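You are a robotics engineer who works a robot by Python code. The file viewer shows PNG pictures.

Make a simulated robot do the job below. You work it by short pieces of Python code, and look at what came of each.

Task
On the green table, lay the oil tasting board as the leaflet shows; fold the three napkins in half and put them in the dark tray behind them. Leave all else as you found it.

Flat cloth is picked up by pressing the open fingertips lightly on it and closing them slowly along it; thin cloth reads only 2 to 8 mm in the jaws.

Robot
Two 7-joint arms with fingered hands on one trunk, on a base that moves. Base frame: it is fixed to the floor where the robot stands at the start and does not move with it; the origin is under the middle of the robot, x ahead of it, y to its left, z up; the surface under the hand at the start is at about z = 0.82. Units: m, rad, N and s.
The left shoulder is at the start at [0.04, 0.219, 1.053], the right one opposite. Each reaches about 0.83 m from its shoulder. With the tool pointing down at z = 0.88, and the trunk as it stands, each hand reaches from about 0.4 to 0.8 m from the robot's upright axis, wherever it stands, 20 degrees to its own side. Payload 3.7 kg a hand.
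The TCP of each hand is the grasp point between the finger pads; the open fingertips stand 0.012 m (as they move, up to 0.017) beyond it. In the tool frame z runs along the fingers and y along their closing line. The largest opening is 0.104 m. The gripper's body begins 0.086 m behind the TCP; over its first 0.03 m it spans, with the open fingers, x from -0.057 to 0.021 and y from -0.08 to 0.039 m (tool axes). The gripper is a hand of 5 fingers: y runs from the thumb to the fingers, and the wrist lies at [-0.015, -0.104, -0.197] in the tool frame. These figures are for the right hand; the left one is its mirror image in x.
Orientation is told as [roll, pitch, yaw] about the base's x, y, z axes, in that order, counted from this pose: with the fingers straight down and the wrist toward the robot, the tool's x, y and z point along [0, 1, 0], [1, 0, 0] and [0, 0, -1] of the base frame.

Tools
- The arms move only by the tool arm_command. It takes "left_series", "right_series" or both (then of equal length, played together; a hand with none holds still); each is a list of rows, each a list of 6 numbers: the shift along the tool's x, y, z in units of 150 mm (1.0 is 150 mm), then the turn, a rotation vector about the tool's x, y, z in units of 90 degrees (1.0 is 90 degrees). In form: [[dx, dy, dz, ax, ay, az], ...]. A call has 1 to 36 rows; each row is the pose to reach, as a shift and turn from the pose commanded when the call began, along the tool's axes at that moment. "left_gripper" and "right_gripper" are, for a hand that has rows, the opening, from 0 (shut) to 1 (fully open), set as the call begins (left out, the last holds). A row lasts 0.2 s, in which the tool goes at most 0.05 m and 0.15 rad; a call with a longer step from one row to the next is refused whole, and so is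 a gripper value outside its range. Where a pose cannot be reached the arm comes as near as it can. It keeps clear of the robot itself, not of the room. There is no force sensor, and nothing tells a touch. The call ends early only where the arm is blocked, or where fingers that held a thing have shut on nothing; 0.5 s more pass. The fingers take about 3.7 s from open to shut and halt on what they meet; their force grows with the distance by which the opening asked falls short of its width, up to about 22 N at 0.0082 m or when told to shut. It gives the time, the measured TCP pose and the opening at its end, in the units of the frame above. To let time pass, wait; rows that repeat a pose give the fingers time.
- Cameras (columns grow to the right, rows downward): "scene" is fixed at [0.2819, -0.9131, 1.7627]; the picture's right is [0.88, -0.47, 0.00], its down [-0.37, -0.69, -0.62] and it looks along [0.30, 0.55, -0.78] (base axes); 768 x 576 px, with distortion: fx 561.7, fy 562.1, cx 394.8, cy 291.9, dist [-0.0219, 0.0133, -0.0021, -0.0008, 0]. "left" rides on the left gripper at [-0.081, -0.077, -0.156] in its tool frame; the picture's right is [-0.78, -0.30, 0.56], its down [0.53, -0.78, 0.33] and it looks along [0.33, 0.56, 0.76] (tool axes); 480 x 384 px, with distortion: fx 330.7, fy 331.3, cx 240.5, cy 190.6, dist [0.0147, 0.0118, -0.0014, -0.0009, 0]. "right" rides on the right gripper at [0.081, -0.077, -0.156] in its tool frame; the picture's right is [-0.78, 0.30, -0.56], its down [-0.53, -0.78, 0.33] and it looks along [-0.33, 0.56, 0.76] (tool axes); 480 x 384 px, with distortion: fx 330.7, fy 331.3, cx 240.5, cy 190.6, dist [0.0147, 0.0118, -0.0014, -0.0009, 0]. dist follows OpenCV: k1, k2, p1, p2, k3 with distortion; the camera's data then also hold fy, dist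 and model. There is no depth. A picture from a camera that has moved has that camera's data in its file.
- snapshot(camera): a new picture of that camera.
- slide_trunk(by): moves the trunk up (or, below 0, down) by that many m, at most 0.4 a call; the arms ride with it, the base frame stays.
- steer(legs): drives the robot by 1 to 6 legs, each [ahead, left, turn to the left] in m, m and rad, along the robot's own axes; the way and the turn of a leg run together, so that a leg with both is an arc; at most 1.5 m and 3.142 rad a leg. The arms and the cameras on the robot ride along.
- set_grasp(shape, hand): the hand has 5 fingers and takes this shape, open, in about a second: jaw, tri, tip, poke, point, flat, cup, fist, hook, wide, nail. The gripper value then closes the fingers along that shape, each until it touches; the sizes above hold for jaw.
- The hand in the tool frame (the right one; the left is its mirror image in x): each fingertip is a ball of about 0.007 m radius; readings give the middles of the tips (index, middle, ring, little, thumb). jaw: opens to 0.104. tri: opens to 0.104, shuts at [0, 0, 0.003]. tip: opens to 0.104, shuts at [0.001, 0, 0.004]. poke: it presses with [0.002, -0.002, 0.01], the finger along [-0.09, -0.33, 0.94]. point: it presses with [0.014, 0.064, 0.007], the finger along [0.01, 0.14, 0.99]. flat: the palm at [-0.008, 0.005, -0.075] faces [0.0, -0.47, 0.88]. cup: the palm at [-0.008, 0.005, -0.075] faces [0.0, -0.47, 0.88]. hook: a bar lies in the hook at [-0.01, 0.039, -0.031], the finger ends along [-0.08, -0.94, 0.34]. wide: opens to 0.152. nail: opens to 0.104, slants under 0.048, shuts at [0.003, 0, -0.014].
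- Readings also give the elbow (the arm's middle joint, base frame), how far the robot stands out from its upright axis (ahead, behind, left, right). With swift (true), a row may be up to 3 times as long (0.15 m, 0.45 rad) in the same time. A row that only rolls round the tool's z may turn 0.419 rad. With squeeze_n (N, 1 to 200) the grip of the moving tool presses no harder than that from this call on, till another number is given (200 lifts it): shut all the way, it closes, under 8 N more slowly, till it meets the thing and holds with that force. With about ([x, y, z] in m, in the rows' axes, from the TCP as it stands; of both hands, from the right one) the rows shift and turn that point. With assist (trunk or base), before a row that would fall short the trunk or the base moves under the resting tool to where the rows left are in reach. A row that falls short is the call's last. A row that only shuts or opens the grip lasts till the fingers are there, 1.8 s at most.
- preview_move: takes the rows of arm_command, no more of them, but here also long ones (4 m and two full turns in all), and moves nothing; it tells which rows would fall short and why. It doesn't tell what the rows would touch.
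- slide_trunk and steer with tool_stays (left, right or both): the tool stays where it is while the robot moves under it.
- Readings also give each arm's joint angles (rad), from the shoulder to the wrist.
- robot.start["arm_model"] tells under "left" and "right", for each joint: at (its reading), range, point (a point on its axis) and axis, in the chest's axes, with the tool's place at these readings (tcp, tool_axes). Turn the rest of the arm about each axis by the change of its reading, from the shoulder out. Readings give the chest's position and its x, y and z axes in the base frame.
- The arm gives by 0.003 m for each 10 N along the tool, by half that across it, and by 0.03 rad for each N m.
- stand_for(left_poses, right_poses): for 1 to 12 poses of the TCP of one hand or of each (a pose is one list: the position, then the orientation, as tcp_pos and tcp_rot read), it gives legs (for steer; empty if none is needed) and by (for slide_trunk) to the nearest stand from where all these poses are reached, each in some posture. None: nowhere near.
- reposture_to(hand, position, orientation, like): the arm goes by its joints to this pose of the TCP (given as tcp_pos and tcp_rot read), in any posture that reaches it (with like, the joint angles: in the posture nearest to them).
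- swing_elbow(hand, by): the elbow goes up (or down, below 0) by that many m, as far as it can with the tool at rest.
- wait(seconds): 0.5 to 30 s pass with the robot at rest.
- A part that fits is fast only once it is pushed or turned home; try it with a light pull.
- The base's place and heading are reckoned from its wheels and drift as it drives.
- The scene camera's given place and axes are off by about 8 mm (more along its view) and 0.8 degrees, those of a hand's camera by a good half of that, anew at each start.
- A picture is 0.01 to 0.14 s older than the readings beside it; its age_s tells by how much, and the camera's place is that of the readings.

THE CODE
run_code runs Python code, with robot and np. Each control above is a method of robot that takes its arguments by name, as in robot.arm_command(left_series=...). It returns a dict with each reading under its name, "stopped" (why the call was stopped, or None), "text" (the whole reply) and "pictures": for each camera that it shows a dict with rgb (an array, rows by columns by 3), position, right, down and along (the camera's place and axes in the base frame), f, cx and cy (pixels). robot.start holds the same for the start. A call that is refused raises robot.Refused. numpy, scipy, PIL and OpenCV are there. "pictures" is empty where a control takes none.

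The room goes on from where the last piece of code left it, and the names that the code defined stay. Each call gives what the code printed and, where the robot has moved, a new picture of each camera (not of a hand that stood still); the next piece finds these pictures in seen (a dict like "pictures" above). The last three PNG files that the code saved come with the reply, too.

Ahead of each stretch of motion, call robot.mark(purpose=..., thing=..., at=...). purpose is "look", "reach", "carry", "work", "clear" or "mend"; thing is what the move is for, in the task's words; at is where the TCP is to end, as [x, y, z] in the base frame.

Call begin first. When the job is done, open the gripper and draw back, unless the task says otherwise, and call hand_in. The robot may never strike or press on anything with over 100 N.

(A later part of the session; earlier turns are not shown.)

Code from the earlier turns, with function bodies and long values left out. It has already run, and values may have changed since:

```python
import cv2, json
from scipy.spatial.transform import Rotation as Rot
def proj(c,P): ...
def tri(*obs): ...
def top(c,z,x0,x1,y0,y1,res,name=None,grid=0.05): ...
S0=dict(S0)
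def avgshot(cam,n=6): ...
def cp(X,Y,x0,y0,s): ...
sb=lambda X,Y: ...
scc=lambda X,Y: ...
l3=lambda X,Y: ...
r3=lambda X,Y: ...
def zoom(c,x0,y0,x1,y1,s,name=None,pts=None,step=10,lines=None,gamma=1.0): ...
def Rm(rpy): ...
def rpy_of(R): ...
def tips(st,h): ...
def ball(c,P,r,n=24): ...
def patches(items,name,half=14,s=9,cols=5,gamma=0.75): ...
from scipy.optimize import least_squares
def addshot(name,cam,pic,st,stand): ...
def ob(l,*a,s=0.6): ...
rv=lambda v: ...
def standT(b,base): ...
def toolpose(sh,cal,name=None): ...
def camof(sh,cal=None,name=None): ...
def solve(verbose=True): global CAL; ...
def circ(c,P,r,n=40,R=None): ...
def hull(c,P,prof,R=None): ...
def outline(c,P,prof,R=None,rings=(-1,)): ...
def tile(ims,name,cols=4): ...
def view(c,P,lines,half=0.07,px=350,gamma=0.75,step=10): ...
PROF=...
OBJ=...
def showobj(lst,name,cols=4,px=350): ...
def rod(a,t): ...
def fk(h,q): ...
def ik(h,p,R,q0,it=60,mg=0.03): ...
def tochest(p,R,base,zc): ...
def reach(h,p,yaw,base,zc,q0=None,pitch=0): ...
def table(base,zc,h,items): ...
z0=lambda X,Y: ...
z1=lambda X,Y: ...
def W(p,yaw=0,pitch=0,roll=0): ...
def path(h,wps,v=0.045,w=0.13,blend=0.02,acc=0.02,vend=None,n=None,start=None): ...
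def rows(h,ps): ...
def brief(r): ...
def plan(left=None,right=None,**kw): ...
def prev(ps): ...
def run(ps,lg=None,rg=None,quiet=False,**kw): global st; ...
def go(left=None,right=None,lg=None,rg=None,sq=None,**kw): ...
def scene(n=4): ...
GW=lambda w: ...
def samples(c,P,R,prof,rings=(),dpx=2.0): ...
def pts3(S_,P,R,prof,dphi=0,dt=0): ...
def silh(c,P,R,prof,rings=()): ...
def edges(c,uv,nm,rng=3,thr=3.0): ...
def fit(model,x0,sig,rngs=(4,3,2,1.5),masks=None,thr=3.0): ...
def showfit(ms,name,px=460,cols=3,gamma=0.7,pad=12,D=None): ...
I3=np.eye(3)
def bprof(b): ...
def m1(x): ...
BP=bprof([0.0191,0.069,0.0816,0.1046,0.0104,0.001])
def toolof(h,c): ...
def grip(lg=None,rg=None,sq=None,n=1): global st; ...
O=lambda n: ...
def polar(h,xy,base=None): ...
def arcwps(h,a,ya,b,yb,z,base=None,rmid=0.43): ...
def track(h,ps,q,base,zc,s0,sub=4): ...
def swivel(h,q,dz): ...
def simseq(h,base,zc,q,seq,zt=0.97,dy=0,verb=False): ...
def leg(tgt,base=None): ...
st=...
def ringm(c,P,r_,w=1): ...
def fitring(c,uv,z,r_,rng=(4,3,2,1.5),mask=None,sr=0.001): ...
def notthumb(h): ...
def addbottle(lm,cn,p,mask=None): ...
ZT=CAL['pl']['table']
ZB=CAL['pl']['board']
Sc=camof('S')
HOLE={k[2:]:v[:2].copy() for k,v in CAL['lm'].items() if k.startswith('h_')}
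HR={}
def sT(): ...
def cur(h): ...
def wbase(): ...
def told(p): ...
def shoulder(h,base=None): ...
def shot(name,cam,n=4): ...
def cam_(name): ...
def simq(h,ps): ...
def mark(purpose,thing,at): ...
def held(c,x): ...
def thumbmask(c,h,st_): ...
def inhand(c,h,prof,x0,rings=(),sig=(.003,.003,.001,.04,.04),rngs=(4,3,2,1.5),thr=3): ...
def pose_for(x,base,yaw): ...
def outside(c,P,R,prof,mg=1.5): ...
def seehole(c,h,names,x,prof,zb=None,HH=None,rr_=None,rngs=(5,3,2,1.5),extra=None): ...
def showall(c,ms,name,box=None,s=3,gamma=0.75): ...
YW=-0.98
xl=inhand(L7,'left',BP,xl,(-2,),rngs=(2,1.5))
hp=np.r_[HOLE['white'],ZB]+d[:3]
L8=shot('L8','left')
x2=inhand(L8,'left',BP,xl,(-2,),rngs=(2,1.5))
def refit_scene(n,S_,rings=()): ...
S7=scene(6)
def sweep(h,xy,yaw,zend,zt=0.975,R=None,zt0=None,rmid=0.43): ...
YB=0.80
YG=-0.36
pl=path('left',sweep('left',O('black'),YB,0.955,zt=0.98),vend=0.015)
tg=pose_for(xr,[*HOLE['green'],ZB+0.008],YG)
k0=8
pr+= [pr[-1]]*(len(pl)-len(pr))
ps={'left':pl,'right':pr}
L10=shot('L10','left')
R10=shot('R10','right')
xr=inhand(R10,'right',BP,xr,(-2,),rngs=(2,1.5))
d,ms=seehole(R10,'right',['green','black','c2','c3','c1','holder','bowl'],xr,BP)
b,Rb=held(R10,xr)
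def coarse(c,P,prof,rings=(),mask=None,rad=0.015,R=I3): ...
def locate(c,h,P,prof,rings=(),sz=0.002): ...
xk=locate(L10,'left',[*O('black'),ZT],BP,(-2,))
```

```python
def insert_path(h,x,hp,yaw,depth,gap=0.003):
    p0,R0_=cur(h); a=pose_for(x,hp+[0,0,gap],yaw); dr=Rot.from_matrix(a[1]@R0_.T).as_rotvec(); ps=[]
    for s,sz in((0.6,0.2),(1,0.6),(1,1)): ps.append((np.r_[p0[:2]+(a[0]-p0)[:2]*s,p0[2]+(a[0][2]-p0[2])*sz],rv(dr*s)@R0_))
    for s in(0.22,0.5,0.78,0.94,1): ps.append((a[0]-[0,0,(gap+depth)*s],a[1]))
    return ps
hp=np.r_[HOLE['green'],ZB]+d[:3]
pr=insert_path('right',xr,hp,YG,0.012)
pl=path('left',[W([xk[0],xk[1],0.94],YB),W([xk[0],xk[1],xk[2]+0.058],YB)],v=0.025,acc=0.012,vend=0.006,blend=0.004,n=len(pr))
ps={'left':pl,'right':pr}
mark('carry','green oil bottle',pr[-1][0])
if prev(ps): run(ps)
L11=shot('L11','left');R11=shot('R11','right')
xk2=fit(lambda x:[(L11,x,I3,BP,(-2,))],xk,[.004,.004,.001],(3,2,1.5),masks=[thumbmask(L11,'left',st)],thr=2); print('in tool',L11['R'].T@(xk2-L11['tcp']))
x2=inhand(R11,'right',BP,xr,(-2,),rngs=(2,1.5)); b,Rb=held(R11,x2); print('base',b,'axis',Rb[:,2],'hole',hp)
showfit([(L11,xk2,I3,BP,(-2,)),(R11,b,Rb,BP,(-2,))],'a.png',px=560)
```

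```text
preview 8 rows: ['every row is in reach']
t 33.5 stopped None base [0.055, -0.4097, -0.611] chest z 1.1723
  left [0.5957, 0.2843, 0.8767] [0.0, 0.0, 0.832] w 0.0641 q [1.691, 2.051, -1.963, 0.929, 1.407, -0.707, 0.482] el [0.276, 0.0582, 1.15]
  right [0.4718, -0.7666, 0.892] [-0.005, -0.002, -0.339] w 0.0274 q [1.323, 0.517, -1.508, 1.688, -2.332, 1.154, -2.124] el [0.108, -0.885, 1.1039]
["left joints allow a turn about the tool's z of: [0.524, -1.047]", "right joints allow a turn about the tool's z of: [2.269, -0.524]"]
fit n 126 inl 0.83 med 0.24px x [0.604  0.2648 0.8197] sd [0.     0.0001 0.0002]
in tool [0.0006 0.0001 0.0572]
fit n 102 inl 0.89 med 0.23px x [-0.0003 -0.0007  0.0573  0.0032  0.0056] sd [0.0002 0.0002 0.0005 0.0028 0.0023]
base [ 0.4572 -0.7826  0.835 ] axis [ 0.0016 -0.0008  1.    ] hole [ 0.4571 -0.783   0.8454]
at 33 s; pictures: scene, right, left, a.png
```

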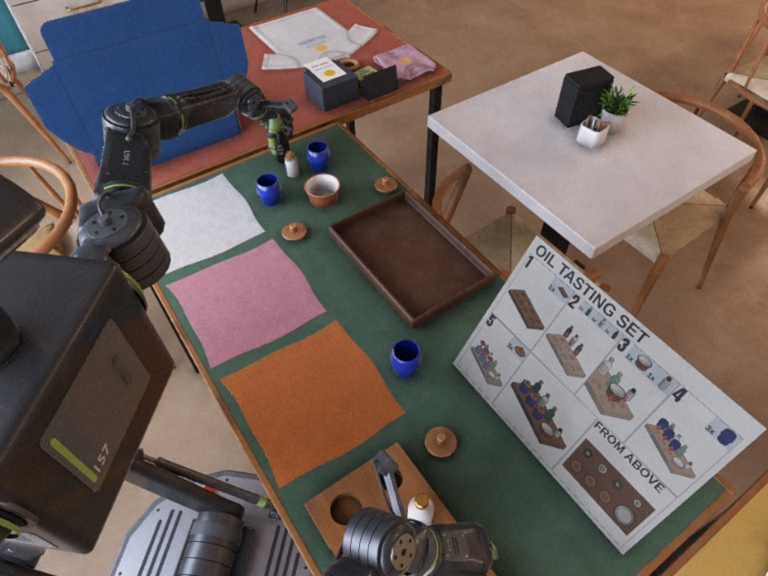

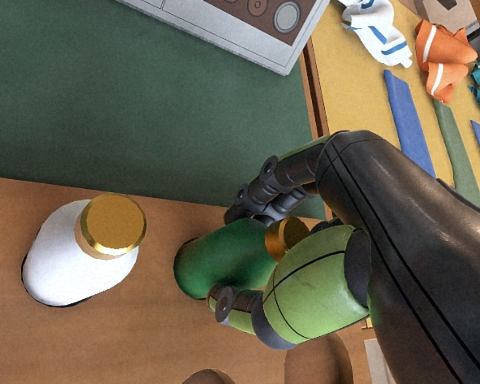

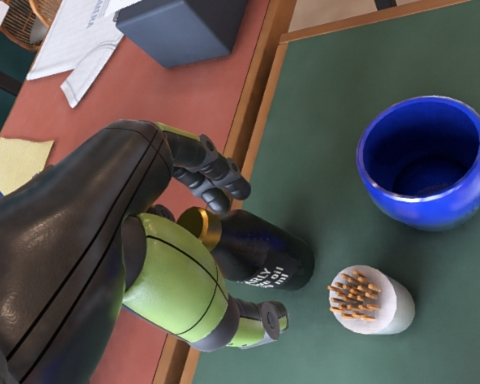

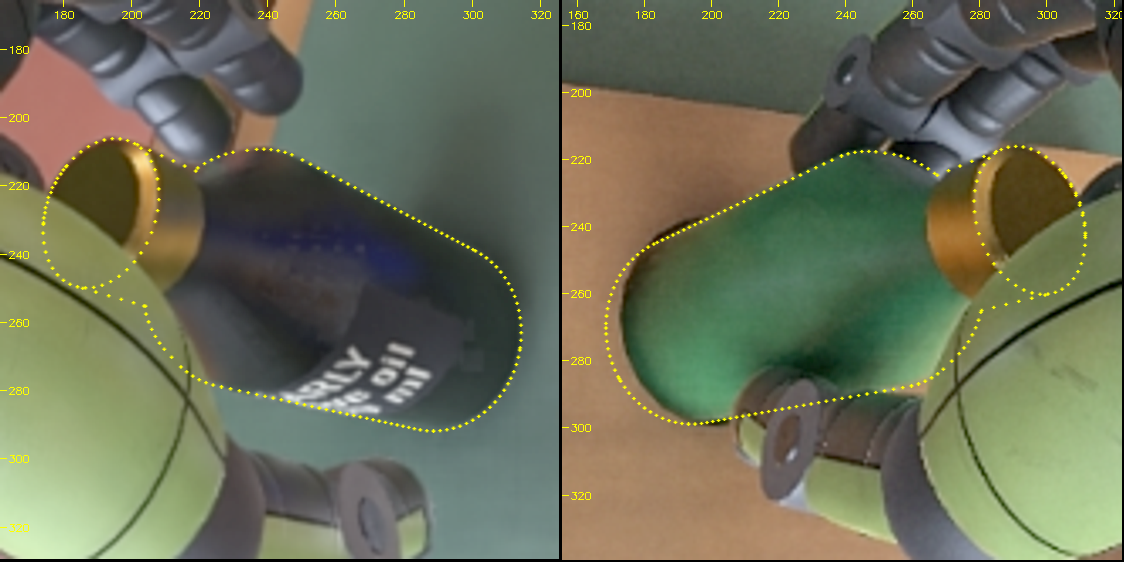

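```python
mark('clear','green oil bottle',cur('right')[0])
grip(lg=0,rg=GW(0.062),sq=15)
L12=shot('L12','left');R12=shot('R12','right')
x2=inhand(R12,'right',BP,x2,(-2,),rngs=(3,2,1.5)); print('green now',held(R12,x2)[0],held(R12,x2)[1][:,2])
xl=inhand(L12,'left',BP,[0.0003,-0.001,0.0575,0,0],(-2,),thr=2)
YK=-0.92
tg=pose_for(xl,np.r_[HOLE['black'],ZB+0.008]+[0.0016,0.0013,0.0016],YK)
pl=path('left',sweep('left',tg[0],YK,tg[0][2],zt=0.985,R=tg[1]),vend=0.008); simq('left',pl)
p0,R0_=cur('right')
pr=path('right',[(np.r_[p0[:2],0.985],R0_),W([0.16,-0.96,1.0],-0.75)],v=0.035); simq('right',pr)
pr+=[pr[-1]]*(len(pl)-len(pr)); ps={'left':pl,'right':pr}
ok=prev(ps) and st['left_gripper_width']>0.02
if ok:
    mark('carry','black oil bottle',tg[0]-[0,0,0.02]); run(ps)
    L13=shot('L13','left');S13=scene()
    xl=inhand(L13,'left',BP,xl,(-2,),rngs=(2,1.5))
    d,ms=seehole(L13,'left',['black','c2','c3','c1','bowl'],xl,BP)
    b,Rb=held(L13,xl); print('base',b,'axis',Rb[:,2],'hole',np.r_[HOLE['black'],ZB]+d[:3])
    showall(L13,ms+[(L13,b,Rb,BP,())],'a.png',(160,60,480,384),3)
```

```text
t 35.6 stopped None base [0.055, -0.4097, -0.611] chest z 1.1723
  left [0.5959, 0.2841, 0.8768] [0.0, 0.0, 0.832] w 0.0299 q [1.691, 2.051, -1.963, 0.929, 1.407, -0.707, 0.482] el [0.276, 0.0582, 1.15]
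  right [0.4716, -0.7664, 0.8905] [-0.005, -0.002, -0.339] w 0.063 q [1.321, 0.517, -1.51, 1.688, -2.335, 1.154, -2.121] el [0.108, -0.884, 1.1031]
["left joints allow a turn about the tool's z of: [0.524, -1.047]", "right joints allow a turn about the tool's z of: [2.269, -0.524]"]
left [[-0.0094, 0.0214, 0.0042], [0.0087, 0.0199, 0.0036], [0.0251, -0.0066, -0.0608], [0.0363, -0.0072, -0.0666], [-0.0012, -0.0247, 0.0028]]
right [[0.0089, 0.0381, 0.0037], [-0.0091, 0.0399, 0.0045], [-0.0248, -0.0068, -0.0565], [-0.0375, -0.0072, -0.0617], [0.0007, -0.0406, 0.0031]]
fit n 125 inl 0.90 med 0.25px x [-0.0002 -0.0011  0.0568  0.0084  0.0114] sd [0.0001 0.0001 0.0004 0.0024 0.0019]
green now [ 0.4565 -0.782   0.8337] [ 0.0049 -0.0081  1.    ]
fit n 109 inl 0.88 med 0.22px x [ 0.0003 -0.0008  0.0589  0.0148 -0.0141] sd [0.0002 0.0002 0.0008 0.0045 0.003 ]
sim left n 29 err 0.0002 min elbow z 1.11 lim 0.22 end [ 1.3   0.68 -1.51  2.17  0.71 -1.38  1.24] [ 0.52 -0.26  1.11]
sim right n 14 err 0.0001 min elbow z 1.11 lim 0.29 end [ 1.44  1.57 -1.35  2.22 -1.98  1.19 -2.3 ] [-0.22 -0.88  1.18]
preview 29 rows: ['every row is in reach']
t 42.8 stopped None base [0.0551, -0.4097, -0.611] chest z 1.1693
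  left [0.4516, -0.6008, 0.9159] [0.014, -0.012, -0.901] w 0.0302 q [1.309, 0.686, -1.492, 2.183, 0.731, -1.391, 1.237] el [0.5252, -0.2451, 1.105]
  right [0.1781, -0.9519, 1.0005] [0.0, 0.002, -0.73] w 0.063 q [1.422, 1.56, -1.309, 2.211, -1.97, 1.206, -2.306] el [-0.202, -0.884, 1.1709]
["left joints allow a turn about the tool's z of: [4.014, -1.745]", "right joints allow a turn about the tool's z of: [5.585, -0.349]"]
fit n 109 inl 0.81 med 0.31px x [ 0.0008 -0.      0.0616  0.0148 -0.0247] sd [0.0002 0.0003 0.0009 0.0046 0.0034]
fit n 442 inl 0.99 med 0.13px x [0.0015 0.0006 0.0015 0.0035] sd [0.     0.     0.0001 0.0004]
base [ 0.4444 -0.6158  0.8543] axis [0.011  0.0057 0.9999] hole [ 0.4432 -0.6181  0.8461]
at 43 s; pictures: scene, right, left, a.png
```

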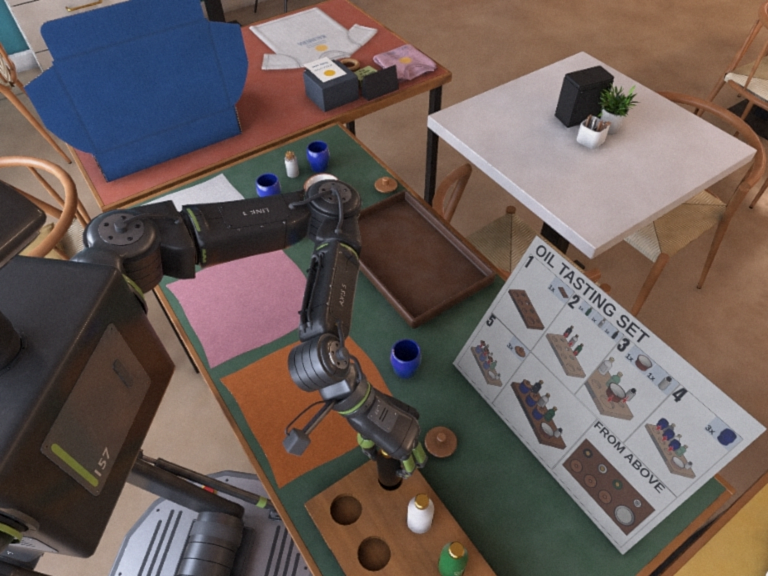

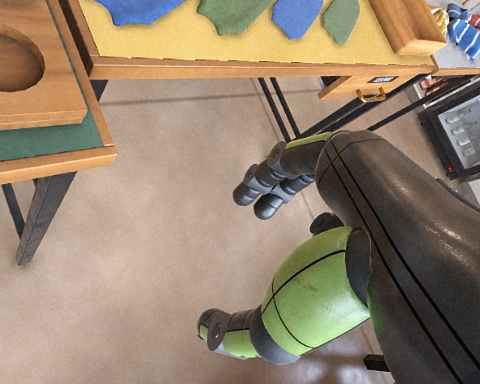

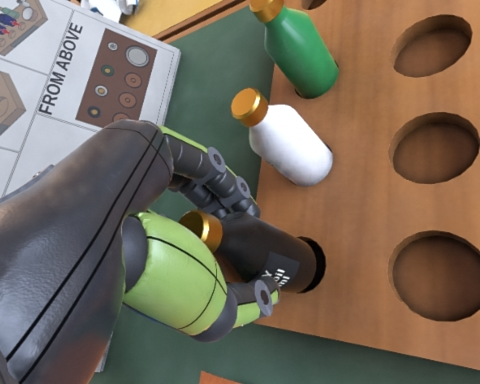

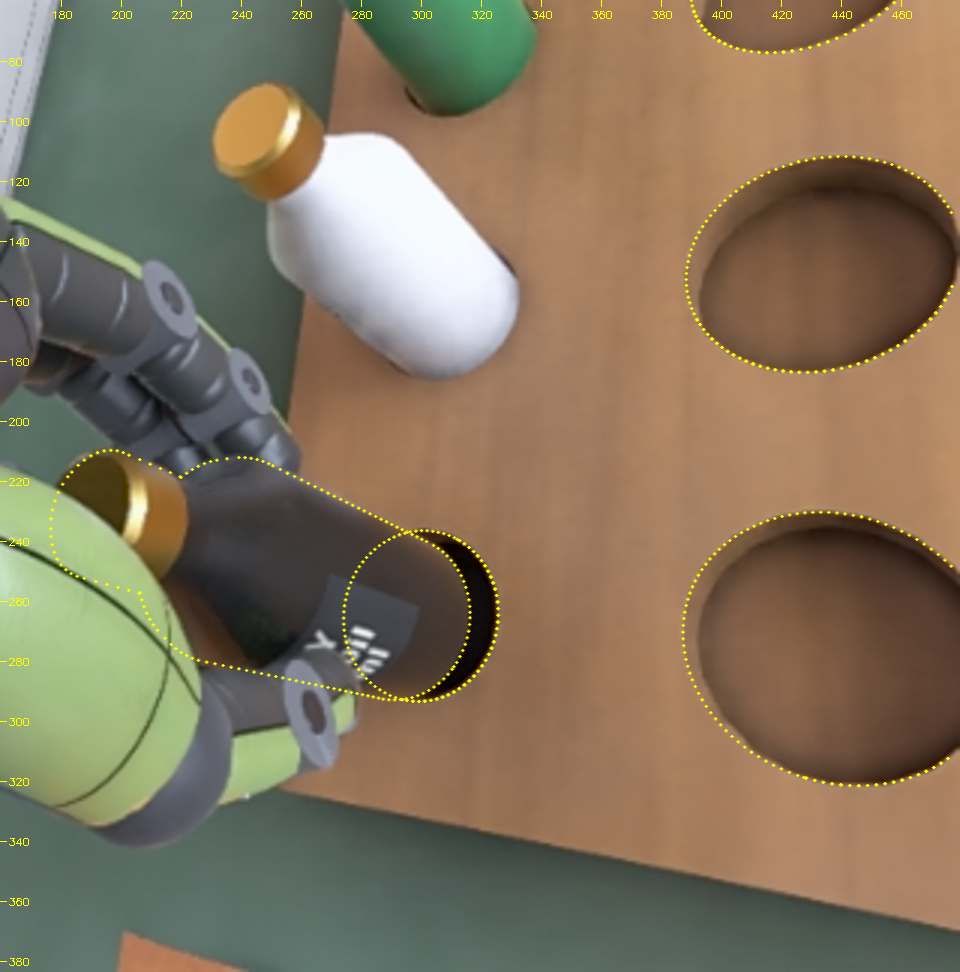

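```python
xl=inhand(L13,'left',BP,[0,-0.001,0.0578,0,0],(-2,),sig=(.003,.003,.0001,.04,.04),rngs=(2,1.5))
b,Rb=held(L13,xl); hp=np.r_[HOLE['black'],ZB]+d[:3]; print('base',b,'axis',Rb[:,2],'hole',hp)
tile([showall(L13,[(L13,b,Rb,BP,(-2,))],None,(170,190,340,310),4.5,gamma=0.6),showall(S13,[(S13,b-d[:3],Rb,BP,()),ringm(S13,[*HOLE['black'],ZB],HR['black'])],None,(365,445,415,495),10.8,gamma=0.5)],'a.png',2)
```

```text
fit n 108 inl 0.82 med 0.31px x [ 0.0006 -0.0004  0.0605  0.0103 -0.0209] sd [0.0002 0.0003 0.0009 0.0042 0.0031]
base [ 0.444  -0.6157  0.8554] axis [0.0052 0.007  1.    ] hole [ 0.4432 -0.6181  0.8461]
at 43 s; pictures: a.png
```

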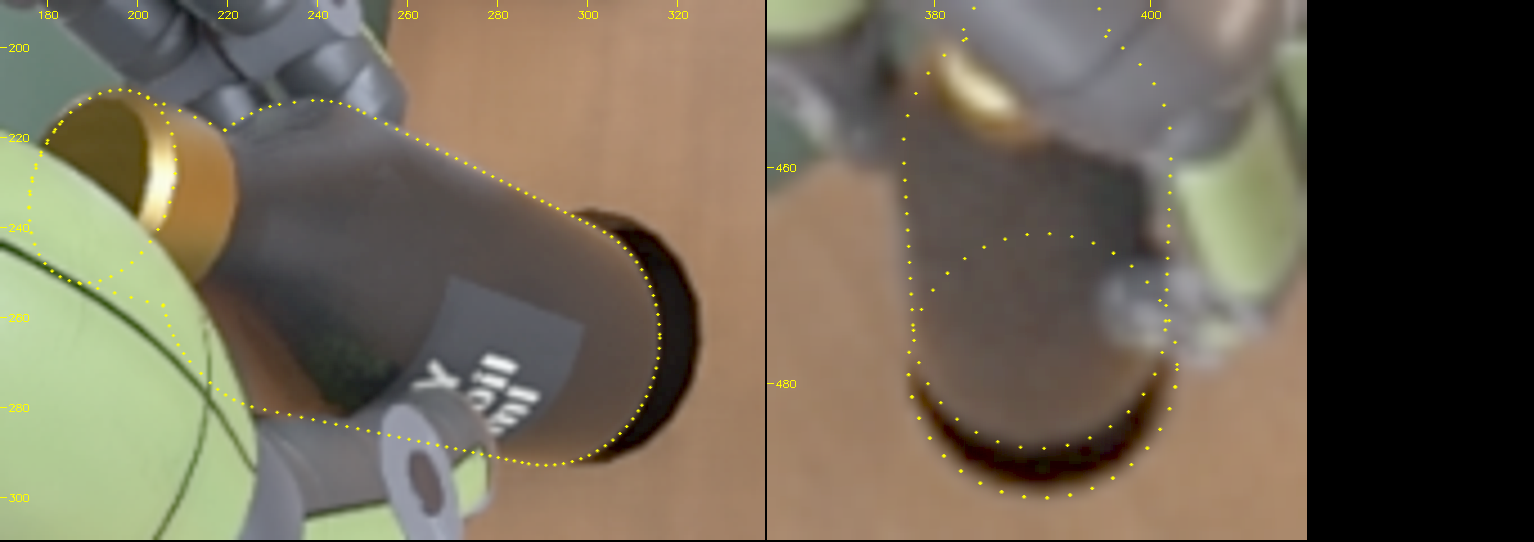

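```python
def fit(model,x0,sig,rngs=(4,3,2,1.5),masks=None,thr=3.0,pw=1.0,start=None):
    x0=np.array(x0,float);x=x0.copy() if start is None else np.array(start,float);sig=np.array(sig,float)
    for rng in rngs:
        D=[]
        for k,m in enumerate(model(x)):
            S_,uv,nm=silh(*m[:5]); e,ok=edges(m[0],uv,nm,rng,thr)
            if masks and masks[k] is not None: ok&=masks[k](uv)
            D.append((S_[ok],e[ok],nm[ok]))
        def raw(y): return np.concatenate([((proj(m[0],pts3(d[0],*m[1:4]))-d[1])*d[2]).sum(1)/0.4*(m[5] if len(m)>5 else 1) for m,d in zip(model(x0+y*sig),D) if len(d[0])])
        def res(y):
            r=raw(y); return np.r_[0.5*np.sign(r)*1.2*np.sqrt(np.log1p((r/1.2)**2)),y*pw]
        s=least_squares(res,(x-x0)/sig,max_nfev=25); x=x0+s.x*sig
    r=raw(s.x); cov=np.linalg.inv(s.jac.T@s.jac); fit.D=D
    print('fit n',len(r),'inl %.2f'%np.mean(abs(r)<2),'med %.2fpx'%(np.median(abs(r))*0.4),'x',x,'sd',(np.sqrt(np.diag(cov))*sig).round(4))
    return x
xl=inhand(L13,'left',BP,[0,-0.001,0.0578,0,0],(-2,),sig=(.003,.003,.0001,.04,.04),rngs=(2,1.5))
b,Rb=held(L13,xl); print('base',b,'axis',Rb[:,2],'hole',hp)
ps={'left':insert_path('left',xl,hp,YK,0.012)}
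if np.linalg.norm(b[:2]-hp[:2])<0.004 and prev(ps):
    run(ps); L14=shot('L14','left')
    x2=inhand(L14,'left',BP,xl,(-2,),sig=(.003,.003,.0005,.04,.04),rngs=(2,1.5)); b,Rb=held(L14,x2); print('base',b,'axis',Rb[:,2],'hole',hp)
    showall(L14,[(L14,b,Rb,BP,(-2,))],'a.png',(170,190,340,310),4.5,gamma=0.6)
```

```text
fit n 108 inl 0.79 med 0.35px x [-0.     -0.0012  0.0578 -0.0018 -0.012 ] sd [0.0001 0.0001 0.0001 0.0025 0.0021]
base [ 0.4429 -0.6154  0.8581] axis [-0.0091  0.0113  0.9999] hole [ 0.4432 -0.6181  0.8461]
preview 8 rows: ['every row is in reach']
t 44.7 stopped None base [0.0551, -0.4097, -0.611] chest z 1.1693
  left [0.4521, -0.6048, 0.8915] [0.011, -0.003, -0.901] w 0.0302 q [1.26, 0.672, -1.517, 2.143, 0.677, -1.354, 1.237] el [0.521, -0.247, 1.091]
  right [0.178, -0.9521, 1.0003] [0.0, 0.002, -0.73] w 0.063 q [1.422, 1.56, -1.309, 2.211, -1.97, 1.206, -2.306] el [-0.202, -0.884, 1.1709]
["left joints allow a turn about the tool's z of: [3.84, -1.92]"]
fit n 81 inl 0.84 med 0.37px x [ 0.0004 -0.0017  0.0578  0.006  -0.0103] sd [0.0003 0.0004 0.0005 0.0047 0.0035]
base [ 0.4429 -0.6183  0.8339] axis [ 0.0021 -0.0013  1.    ] hole [ 0.4432 -0.6181  0.8461]
at 45 s; pictures: scene, left, a.png
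```

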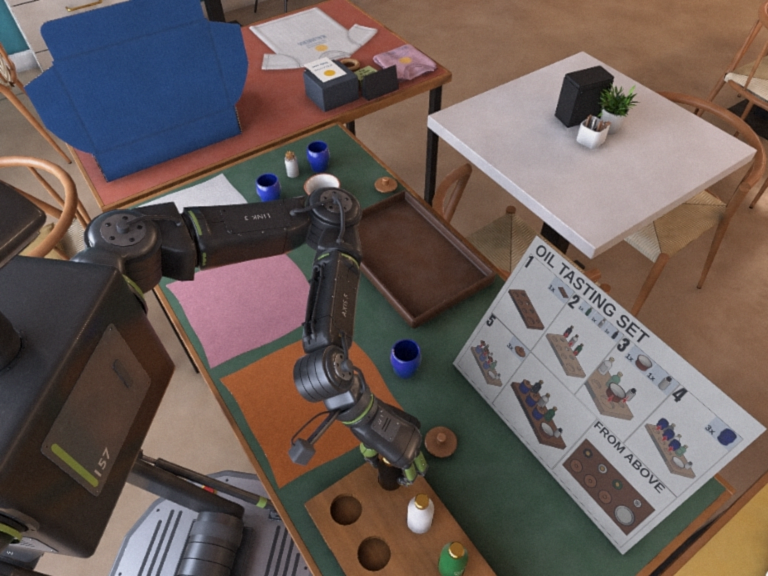

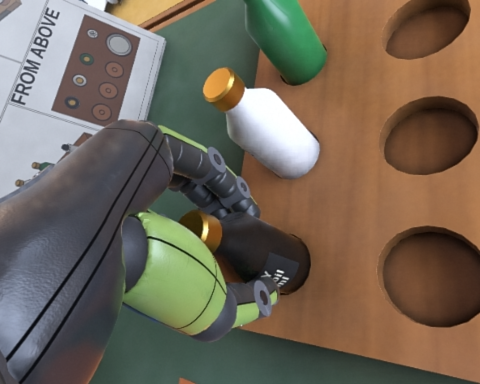

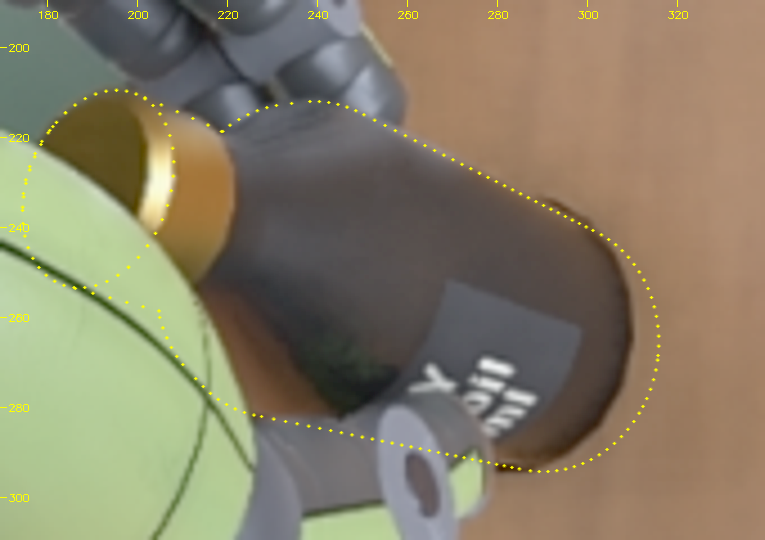

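```python
mark('clear','black oil bottle',cur('left')[0])
grip(lg=GW(0.056))
CL={n:cam_(n) for n in('L0','L1','L2','L4','L5','L10','L11','L6','R0','R1')}
S7=dict(Sc,rgb=S7['rgb']); S4=dict(Sc,rgb=S0['rgb'])
offL=np.array([-0.006,-0.006,0.001])
hprof=lambda r_,H:[(0,r_),(H,r_)]
def mh(x):
    p=np.r_[x[2:4],ZT]; pf=hprof(*x[:2]); return [(CL['L0'],p+x[4:7],I3,pf,()),(CL['L10'],p+x[7:10],I3,pf,(1,)),(CL['L11'],p+x[7:10]+x[10:13],I3,pf,(1,)),(S7,p,I3,pf,())]
p=coarse(CL['L11'],np.r_[O('holder'),ZT]+offL,hprof(0.015,0.052)); print(p)
xh=fit(mh,[0.015,0.052,*O('holder'),0,0,0,*(p-np.r_[O('holder'),ZT]),0,0,0],[.002,.004,.003,.003,.001,.001,.001,.004,.004,.001,.0007,.0007,.0007],thr=2)
showfit(mh(xh),'a.png',px=340,cols=4)
def cprof(c):
    r0,r1,r2,r3,r4,r5,H=c; return [(0,r0),(0.2*H,r1),(0.4*H,r2),(0.6*H,r3),(0.8*H,r4),(H,r5)]
def mc(x):
    pf=cprof(x[:7]); a=np.r_[x[7:9],ZT]; b=np.r_[x[9:11],ZT]; c_=np.r_[x[11:13],ZT]; ri=x[13]; H=[0,0,x[6]]
    return [(CL['L0'],a+x[14:17],I3,pf,()),(CL['L0'],b+x[14:17],I3,pf,()),(CL['L4'],b+x[17:20],I3,pf,()),(CL['L11'],a+x[20:23],I3,pf,()),(S7,a,I3,pf,()),(S7,b,I3,pf,()),(S7,c_,I3,pf,()),
       ringm(CL['L11'],a+x[20:23]+H,ri),ringm(CL['L0'],b+x[14:17]+H,ri),ringm(CL['L0'],a+x[14:17]+H,ri),ringm(CL['L4'],b+x[17:20]+H,ri),ringm(S7,c_+H,ri)]
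c0=[0.021,0.026,0.029,0.030,0.029,0.0255,0.061]
p=coarse(CL['L11'],np.r_[O('cupA'),ZT]+offL,cprof(c0)); q_=coarse(CL['L4'],np.r_[O('cupB'),ZT],cprof(c0)); print(p,q_)
xc=fit(mc,c0+[*O('cupA'),*O('cupB'),*O('cupC'),0.0225,0,0,0,*(q_-np.r_[O('cupB'),ZT]),*(p-np.r_[O('cupA'),ZT])],[.002]*6+[.003]+[.003]*6+[.002]+[.001]*3+[.003,.003,.0015]*2,thr=2)
showfit(mc(xc),'b.png',px=340,cols=4)
```

```text
t 46.2 stopped None base [0.0551, -0.4097, -0.611] chest z 1.1693
  left [0.452, -0.6047, 0.8918] [0.011, -0.003, -0.901] w 0.0576 q [1.26, 0.672, -1.517, 2.145, 0.679, -1.356, 1.237] el [0.522, -0.247, 1.0912]
  right [0.178, -0.952, 1.0003] [0.0, 0.002, -0.73] w 0.063 q [1.422, 1.56, -1.309, 2.211, -1.97, 1.206, -2.306] el [-0.202, -0.884, 1.1709]
["left joints allow a turn about the tool's z of: [3.84, -1.92]"]
left [[-0.0081, 0.036, 0.004], [0.008, 0.0354, 0.0043], [0.0247, -0.0064, -0.0569], [0.0354, -0.0075, -0.0621], [-0.0008, -0.0369, 0.0034]]
[0.6022 0.1986 0.8194]
fit n 325 inl 0.97 med 0.12px x [ 0.015   0.0501  0.6076  0.2068  0.0006  0.0003  0.0004 -0.0058 -0.0088  0.001   0.0001  0.0008  0.0002] sd [0.0001 0.0006 0.0005 0.0008 0.0006 0.0008 0.0009 0.0005 0.0008 0.0008 0.0001 0.0001 0.0005]
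[0.6748 0.1927 0.8194] [0.524  0.1445 0.8184]
fit n 1041 inl 0.90 med 0.26px x [ 0.0239  0.0242  0.0278  0.0291  0.0278  0.0265  0.0605  0.68    0.2004  0.5221  0.1409  0.5763 -0.4326  0.0232  0.0005 -0.      0.0008  0.002   0.0023
  0.0008 -0.006  -0.0075  0.0012] sd [0.0002 0.0005 0.0002 0.0001 0.0002 0.0001 0.0006 0.0006 0.0007 0.0004 0.0007 0.0003 0.0004 0.0001 0.0005 0.0006 0.0007 0.0005 0.0007 0.0008 0.0005 0.0007
 0.0006]
at 46 s; pictures: scene, left, a.png, b.png
```

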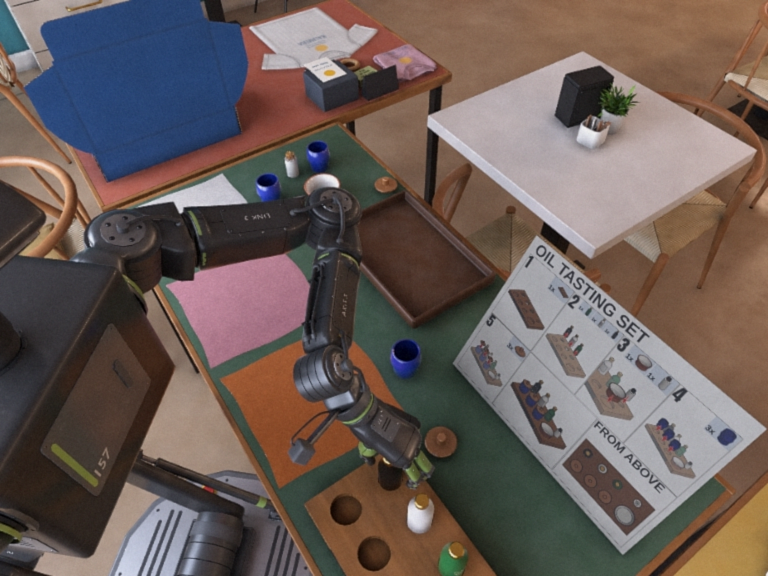

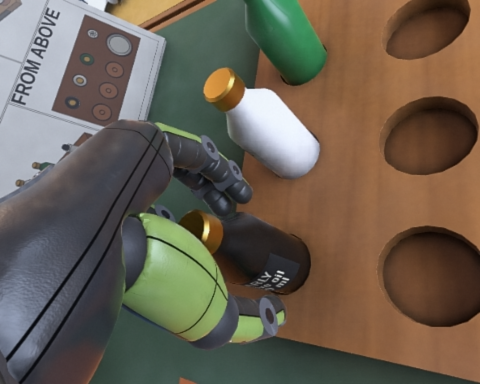

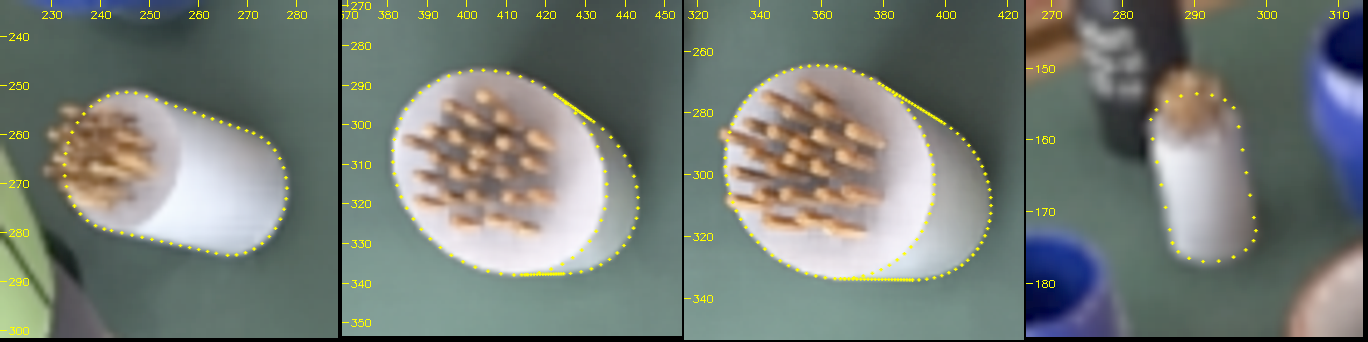

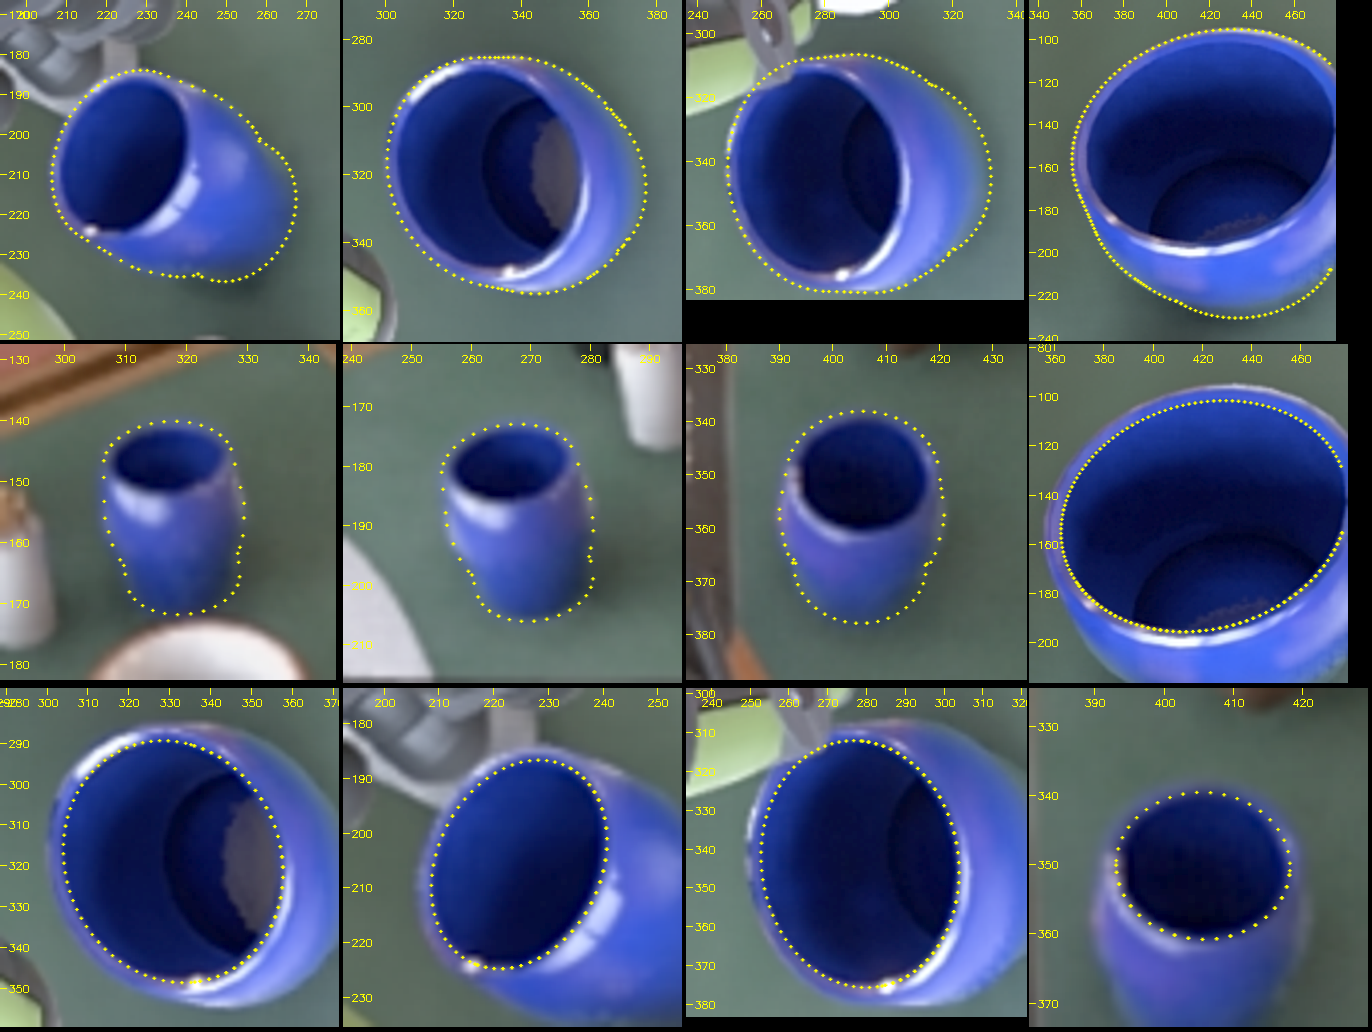

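```python
HP=hprof(0.015,0.050); PROF['holder']=HP; OBJ['holder']=('holder',xh[2:4])
CP=[(0,0.024),(0.012,0.0243),(0.024,0.0278),(0.036,0.0291),(0.048,0.0280),(0.0605,0.0262)]; PROF['cup']=CP
OBJ['cupA']=('cup',xc[7:9]);OBJ['cupB']=('cup',xc[9:11]);OBJ['cupC']=('cup',xc[11:13])
ph=np.array([0.6019,0.1988,0.8196]); YH=0.95
wp=sweep('left',ph,YH,ph[2]+0.040,zt=0.96,zt0=0.985)
wp[1]=(np.r_[wp[1][0][:2],0.985],wp[1][1]); wp[2]=(np.r_[wp[2][0][:2],0.975],wp[2][1])
pl=path('left',wp,vend=0.006,blend=0.018); simq('left',pl); print(np.array([p for p,R in pl])[[0,1,2,3,4,5,-8,-7,-6,-5,-4,-3,-2,-1]])
mark('reach','pick holder',pl[-1][0])
if prev({'left':pl}):
    run({'left':pl}); L15=shot('L15','left')
    x=locate(L15,'left',ph,HP); print('in tool',L15['R'].T@(x-L15['tcp'])); showfit([(L15,x,I3,HP,())],'a.png',pad=40)
```

```text
sim left n 29 err 0.0002 min elbow z 1.10 lim 0.29 end [ 1.44  2.07 -1.95  1.28  1.13 -0.73  1.15] [0.27 0.05 1.18]
[[ 0.4416 -0.6201  0.9032]
 [ 0.4416 -0.6201  0.9333]
 [ 0.4457 -0.6167  0.9756]
 [ 0.4774 -0.5906  0.9848]
 [ 0.508  -0.5598  0.9812]
 [ 0.5349 -0.5261  0.9741]
 [ 0.5921  0.1432  0.96  ]
 [ 0.5986  0.1802  0.9584]
 [ 0.6018  0.198   0.9353]
 [ 0.6019  0.1988  0.9089]
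 [ 0.6019  0.1988  0.8882]
 [ 0.6019  0.1988  0.873 ]
 [ 0.6019  0.1988  0.8635]
 [ 0.6019  0.1988  0.8596]]
preview 29 rows: ['every row is in reach']
t 53.2 stopped None base [0.0551, -0.4097, -0.611] chest z 1.1714
  left [0.5904, 0.2189, 0.8599] [-0.002, -0.002, 0.977] w 0.0576 q [1.442, 2.08, -1.951, 1.3, 1.112, -0.726, 1.173] el [0.265, 0.0611, 1.183]
  right [0.1774, -0.9491, 1.0023] [-0.002, 0.0, -0.73] w 0.063 q [1.417, 1.56, -1.314, 2.213, -1.976, 1.201, -2.302] el [-0.2021, -0.884, 1.1741]
["left joints allow a turn about the tool's z of: [0.349, -1.396]"]
fit n 106 inl 0.95 med 0.16px x [0.6012 0.2002 0.8186] sd [0.0001 0.0003 0.0005]
in tool [-0.0022  0.0033  0.0414]
at 53 s; pictures: scene, right, left, a.png
```

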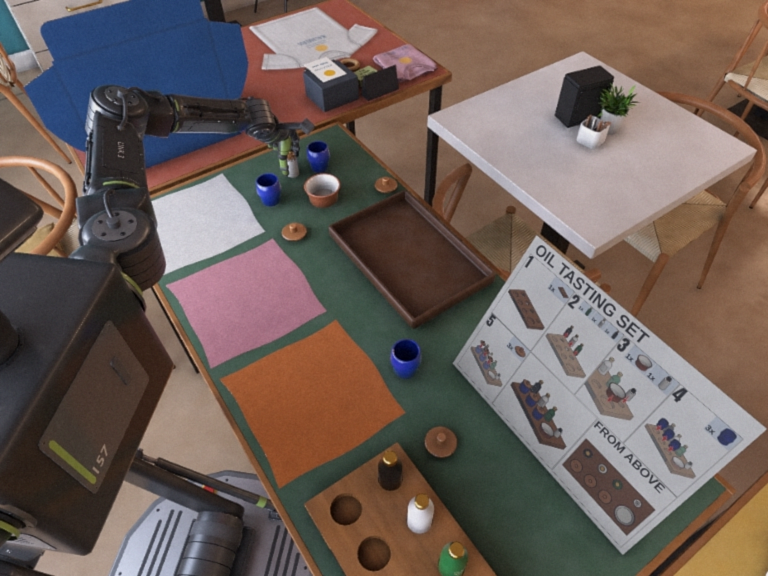

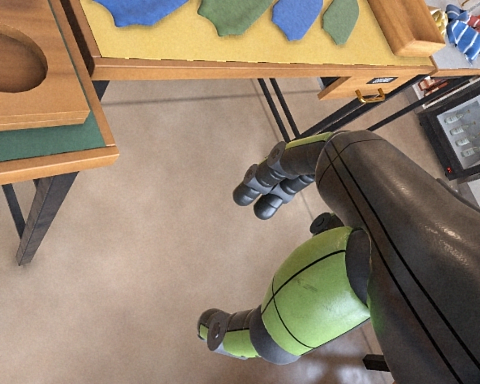

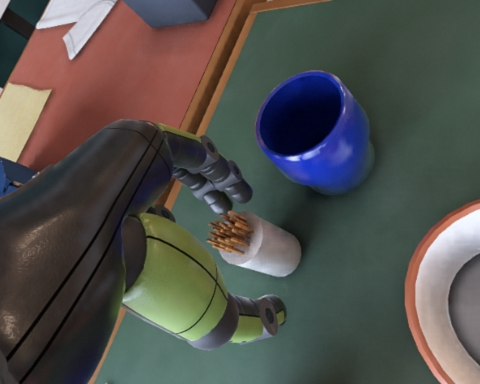

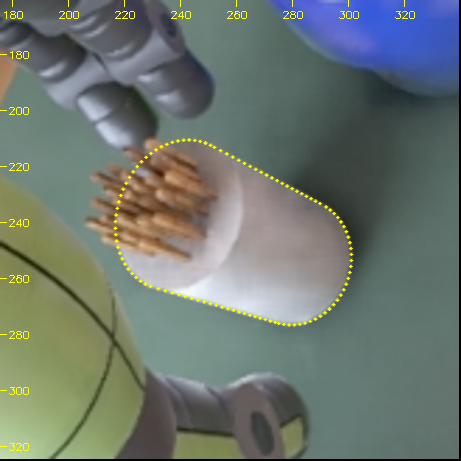

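```python
def grasp(h,p,sq,n=7,R=None,g=0):
    p0,R0_=cur(h); R=R0_ if R is None else R; dr=Rot.from_matrix(R@R0_.T).as_rotvec()
    ps=[(p0+(np.array(p)-p0)*s,rv(dr*s)@R0_) for s in [0.6]+[1]*(n-1)]
    r=run({h:ps},**{h[0]+'g':g},squeeze_n=sq); print(st[h+'_fingertips']); return r
grasp('left',x+[0,0,0.0405]+L15['R']@[0,0.0005,0],12)
L16=shot('L16','left')
xl=inhand(L16,'left',HP,[0,-0.001,L16['tcp'][2]-x[2],0,0],sig=(.003,.003,.0005,.04,.04))
showfit([(L16,*held(L16,xl),HP,())],'a.png',pad=40)
```

```text
t 55.1 stopped None base [0.0551, -0.4097, -0.611] chest z 1.1714
  left [0.5937, 0.2204, 0.8588] [-0.002, -0.002, 0.977] w 0.022 q [1.443, 2.068, -1.957, 1.281, 1.124, -0.723, 1.162] el [0.2689, 0.06, 1.1819]
  right [0.1774, -0.9491, 1.0023] [-0.002, 0.0, -0.73] w 0.063 q [1.417, 1.56, -1.314, 2.211, -1.976, 1.201, -2.302] el [-0.2021, -0.884, 1.1741]
["left joints allow a turn about the tool's z of: [0.349, -1.396]"]
[[-0.009, 0.0193, 0.0042], [0.0085, 0.0172, 0.0039], [0.0249, -0.0061, -0.0576], [0.0361, -0.0082, -0.0648], [-0.0005, -0.0193, 0.0027]]
fit n 69 inl 0.94 med 0.10px x [-0.0003  0.0009  0.0407  0.0092  0.0143] sd [0.0002 0.0002 0.0005 0.0086 0.0078]
at 55 s; pictures: scene, left, a.png
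```

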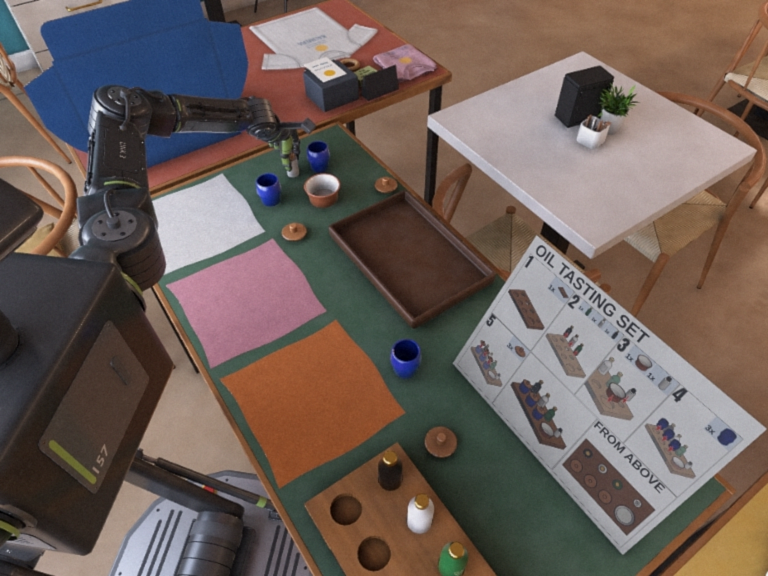

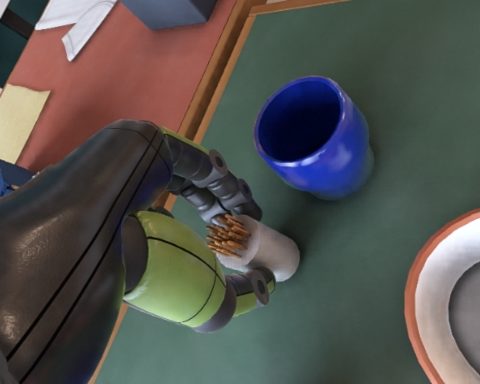

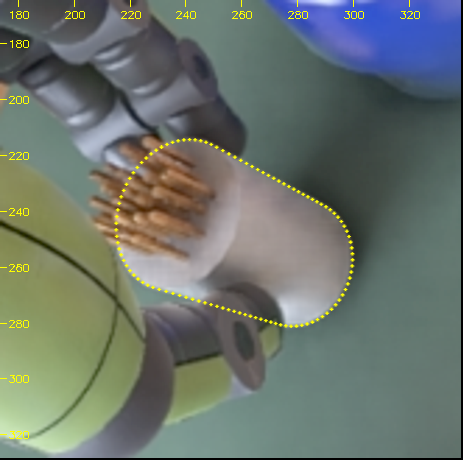

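```python
xl[3:]*=0.5
YO=-1.15
tg=pose_for(xl,np.r_[HOLE['holder'],ZB+0.009]+[0.0016,0.0013,0.0016],YO)
def carrywp(h,tg,yaw,z0,z1,tstart=0.0,tfull=-0.6):
    """lift to z0, sweep, rising to z1 between the two bearings, then down"""
    wp=sweep(h,tg[0],yaw,tg[0][2],zt=z1,R=tg[1],zt0=z0)
    for i in range(1,len(wp)-2):
        t=polar(h,wp[i][0])[1]; s=np.clip((t-tstart)/(tfull-tstart),0,1); wp[i]=(np.r_[wp[i][0][:2],z0+(z1-z0)*s],wp[i][1])
    return wp
pl=path('left',carrywp('left',tg,YO,0.955,1.005,0.6,-0.5),vend=0.008,blend=0.016,v=0.047); simq('left',pl); print(np.array([p for p,R in pl])[[0,1,2,3,4,5,-10,-9,-8,-7,-6,-5,-4,-3,-2,-1]])
mark('carry','pick holder',tg[0]-[0,0,0.022])
if len(pl)<=36 and prev({'left':pl}):
    run({'left':pl}); L17=shot('L17','left')
    xl=inhand(L17,'left',HP,xl,sig=(.003,.003,.0005,.04,.04),rngs=(3,2,1.5))
    d,ms=seehole(L17,'left',['holder','bowl','c3'],xl,HP)
    b,Rb=held(L17,xl); hp=np.r_[HOLE['holder'],ZB]+d[:3]; print('base',b,'axis',Rb[:,2],'hole',hp)
    showall(L17,ms+[(L17,b,Rb,HP,())],'a.png',(160,140,480,384),3.5)
```

```text
sim left n 32 err 0.0002 min elbow z 1.10 lim 0.31 end [ 1.34 -0.07 -1.42  0.9   0.98 -0.97  0.54] [ 0.43 -0.48  1.1 ]
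[[ 0.6008  0.2002  0.8708]
 [ 0.6008  0.2002  0.9014]
 [ 0.6004  0.196   0.9459]
 [ 0.5961  0.1529  0.955 ]
 [ 0.5915  0.1072  0.955 ]
 [ 0.5877  0.0613  0.9552]
 [ 0.5006 -0.6921  1.005 ]
 [ 0.494  -0.7376  1.005 ]
 [ 0.4886 -0.7833  1.005 ]
 [ 0.4832 -0.829   1.005 ]
 [ 0.4783 -0.8698  0.9969]
 [ 0.4777 -0.8746  0.962 ]
 [ 0.4777 -0.8746  0.934 ]
 [ 0.4777 -0.8746  0.9137]
 [ 0.4777 -0.8746  0.901 ]
 [ 0.4777 -0.8746  0.8959]]
preview 32 rows: ['every row is in reach']
t 62.6 stopped None base [0.0551, -0.4097, -0.611] chest z 1.1716
  left [0.4974, -0.8571, 0.8969] [-0.01, -0.005, -1.126] w 0.0212 q [1.407, -0.04, -1.55, 0.922, 1.091, -0.913, 0.585] el [0.4501, -0.4591, 1.1209]
  right [0.1778, -0.9516, 1.0008] [0.0, 0.002, -0.73] w 0.063 q [1.419, 1.56, -1.312, 2.218, -1.977, 1.204, -2.297] el [-0.2031, -0.8831, 1.174]
["left joints allow a turn about the tool's z of: [0.698, -0.873]"]
fit n 71 inl 0.92 med 0.11px x [-0.0002  0.0007  0.0406  0.0072  0.0099] sd [0.0002 0.0002 0.0005 0.0078 0.0073]
fit n 221 inl 0.98 med 0.24px x [0.0009 0.003  0.0014 0.0053] sd [0.0001 0.0001 0.0003 0.0012]
base [ 0.4827 -0.8747  0.8561] axis [0.0034 0.0005 1.    ] hole [ 0.477  -0.8741  0.846 ]
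at 63 s; pictures: scene, left, a.png
```

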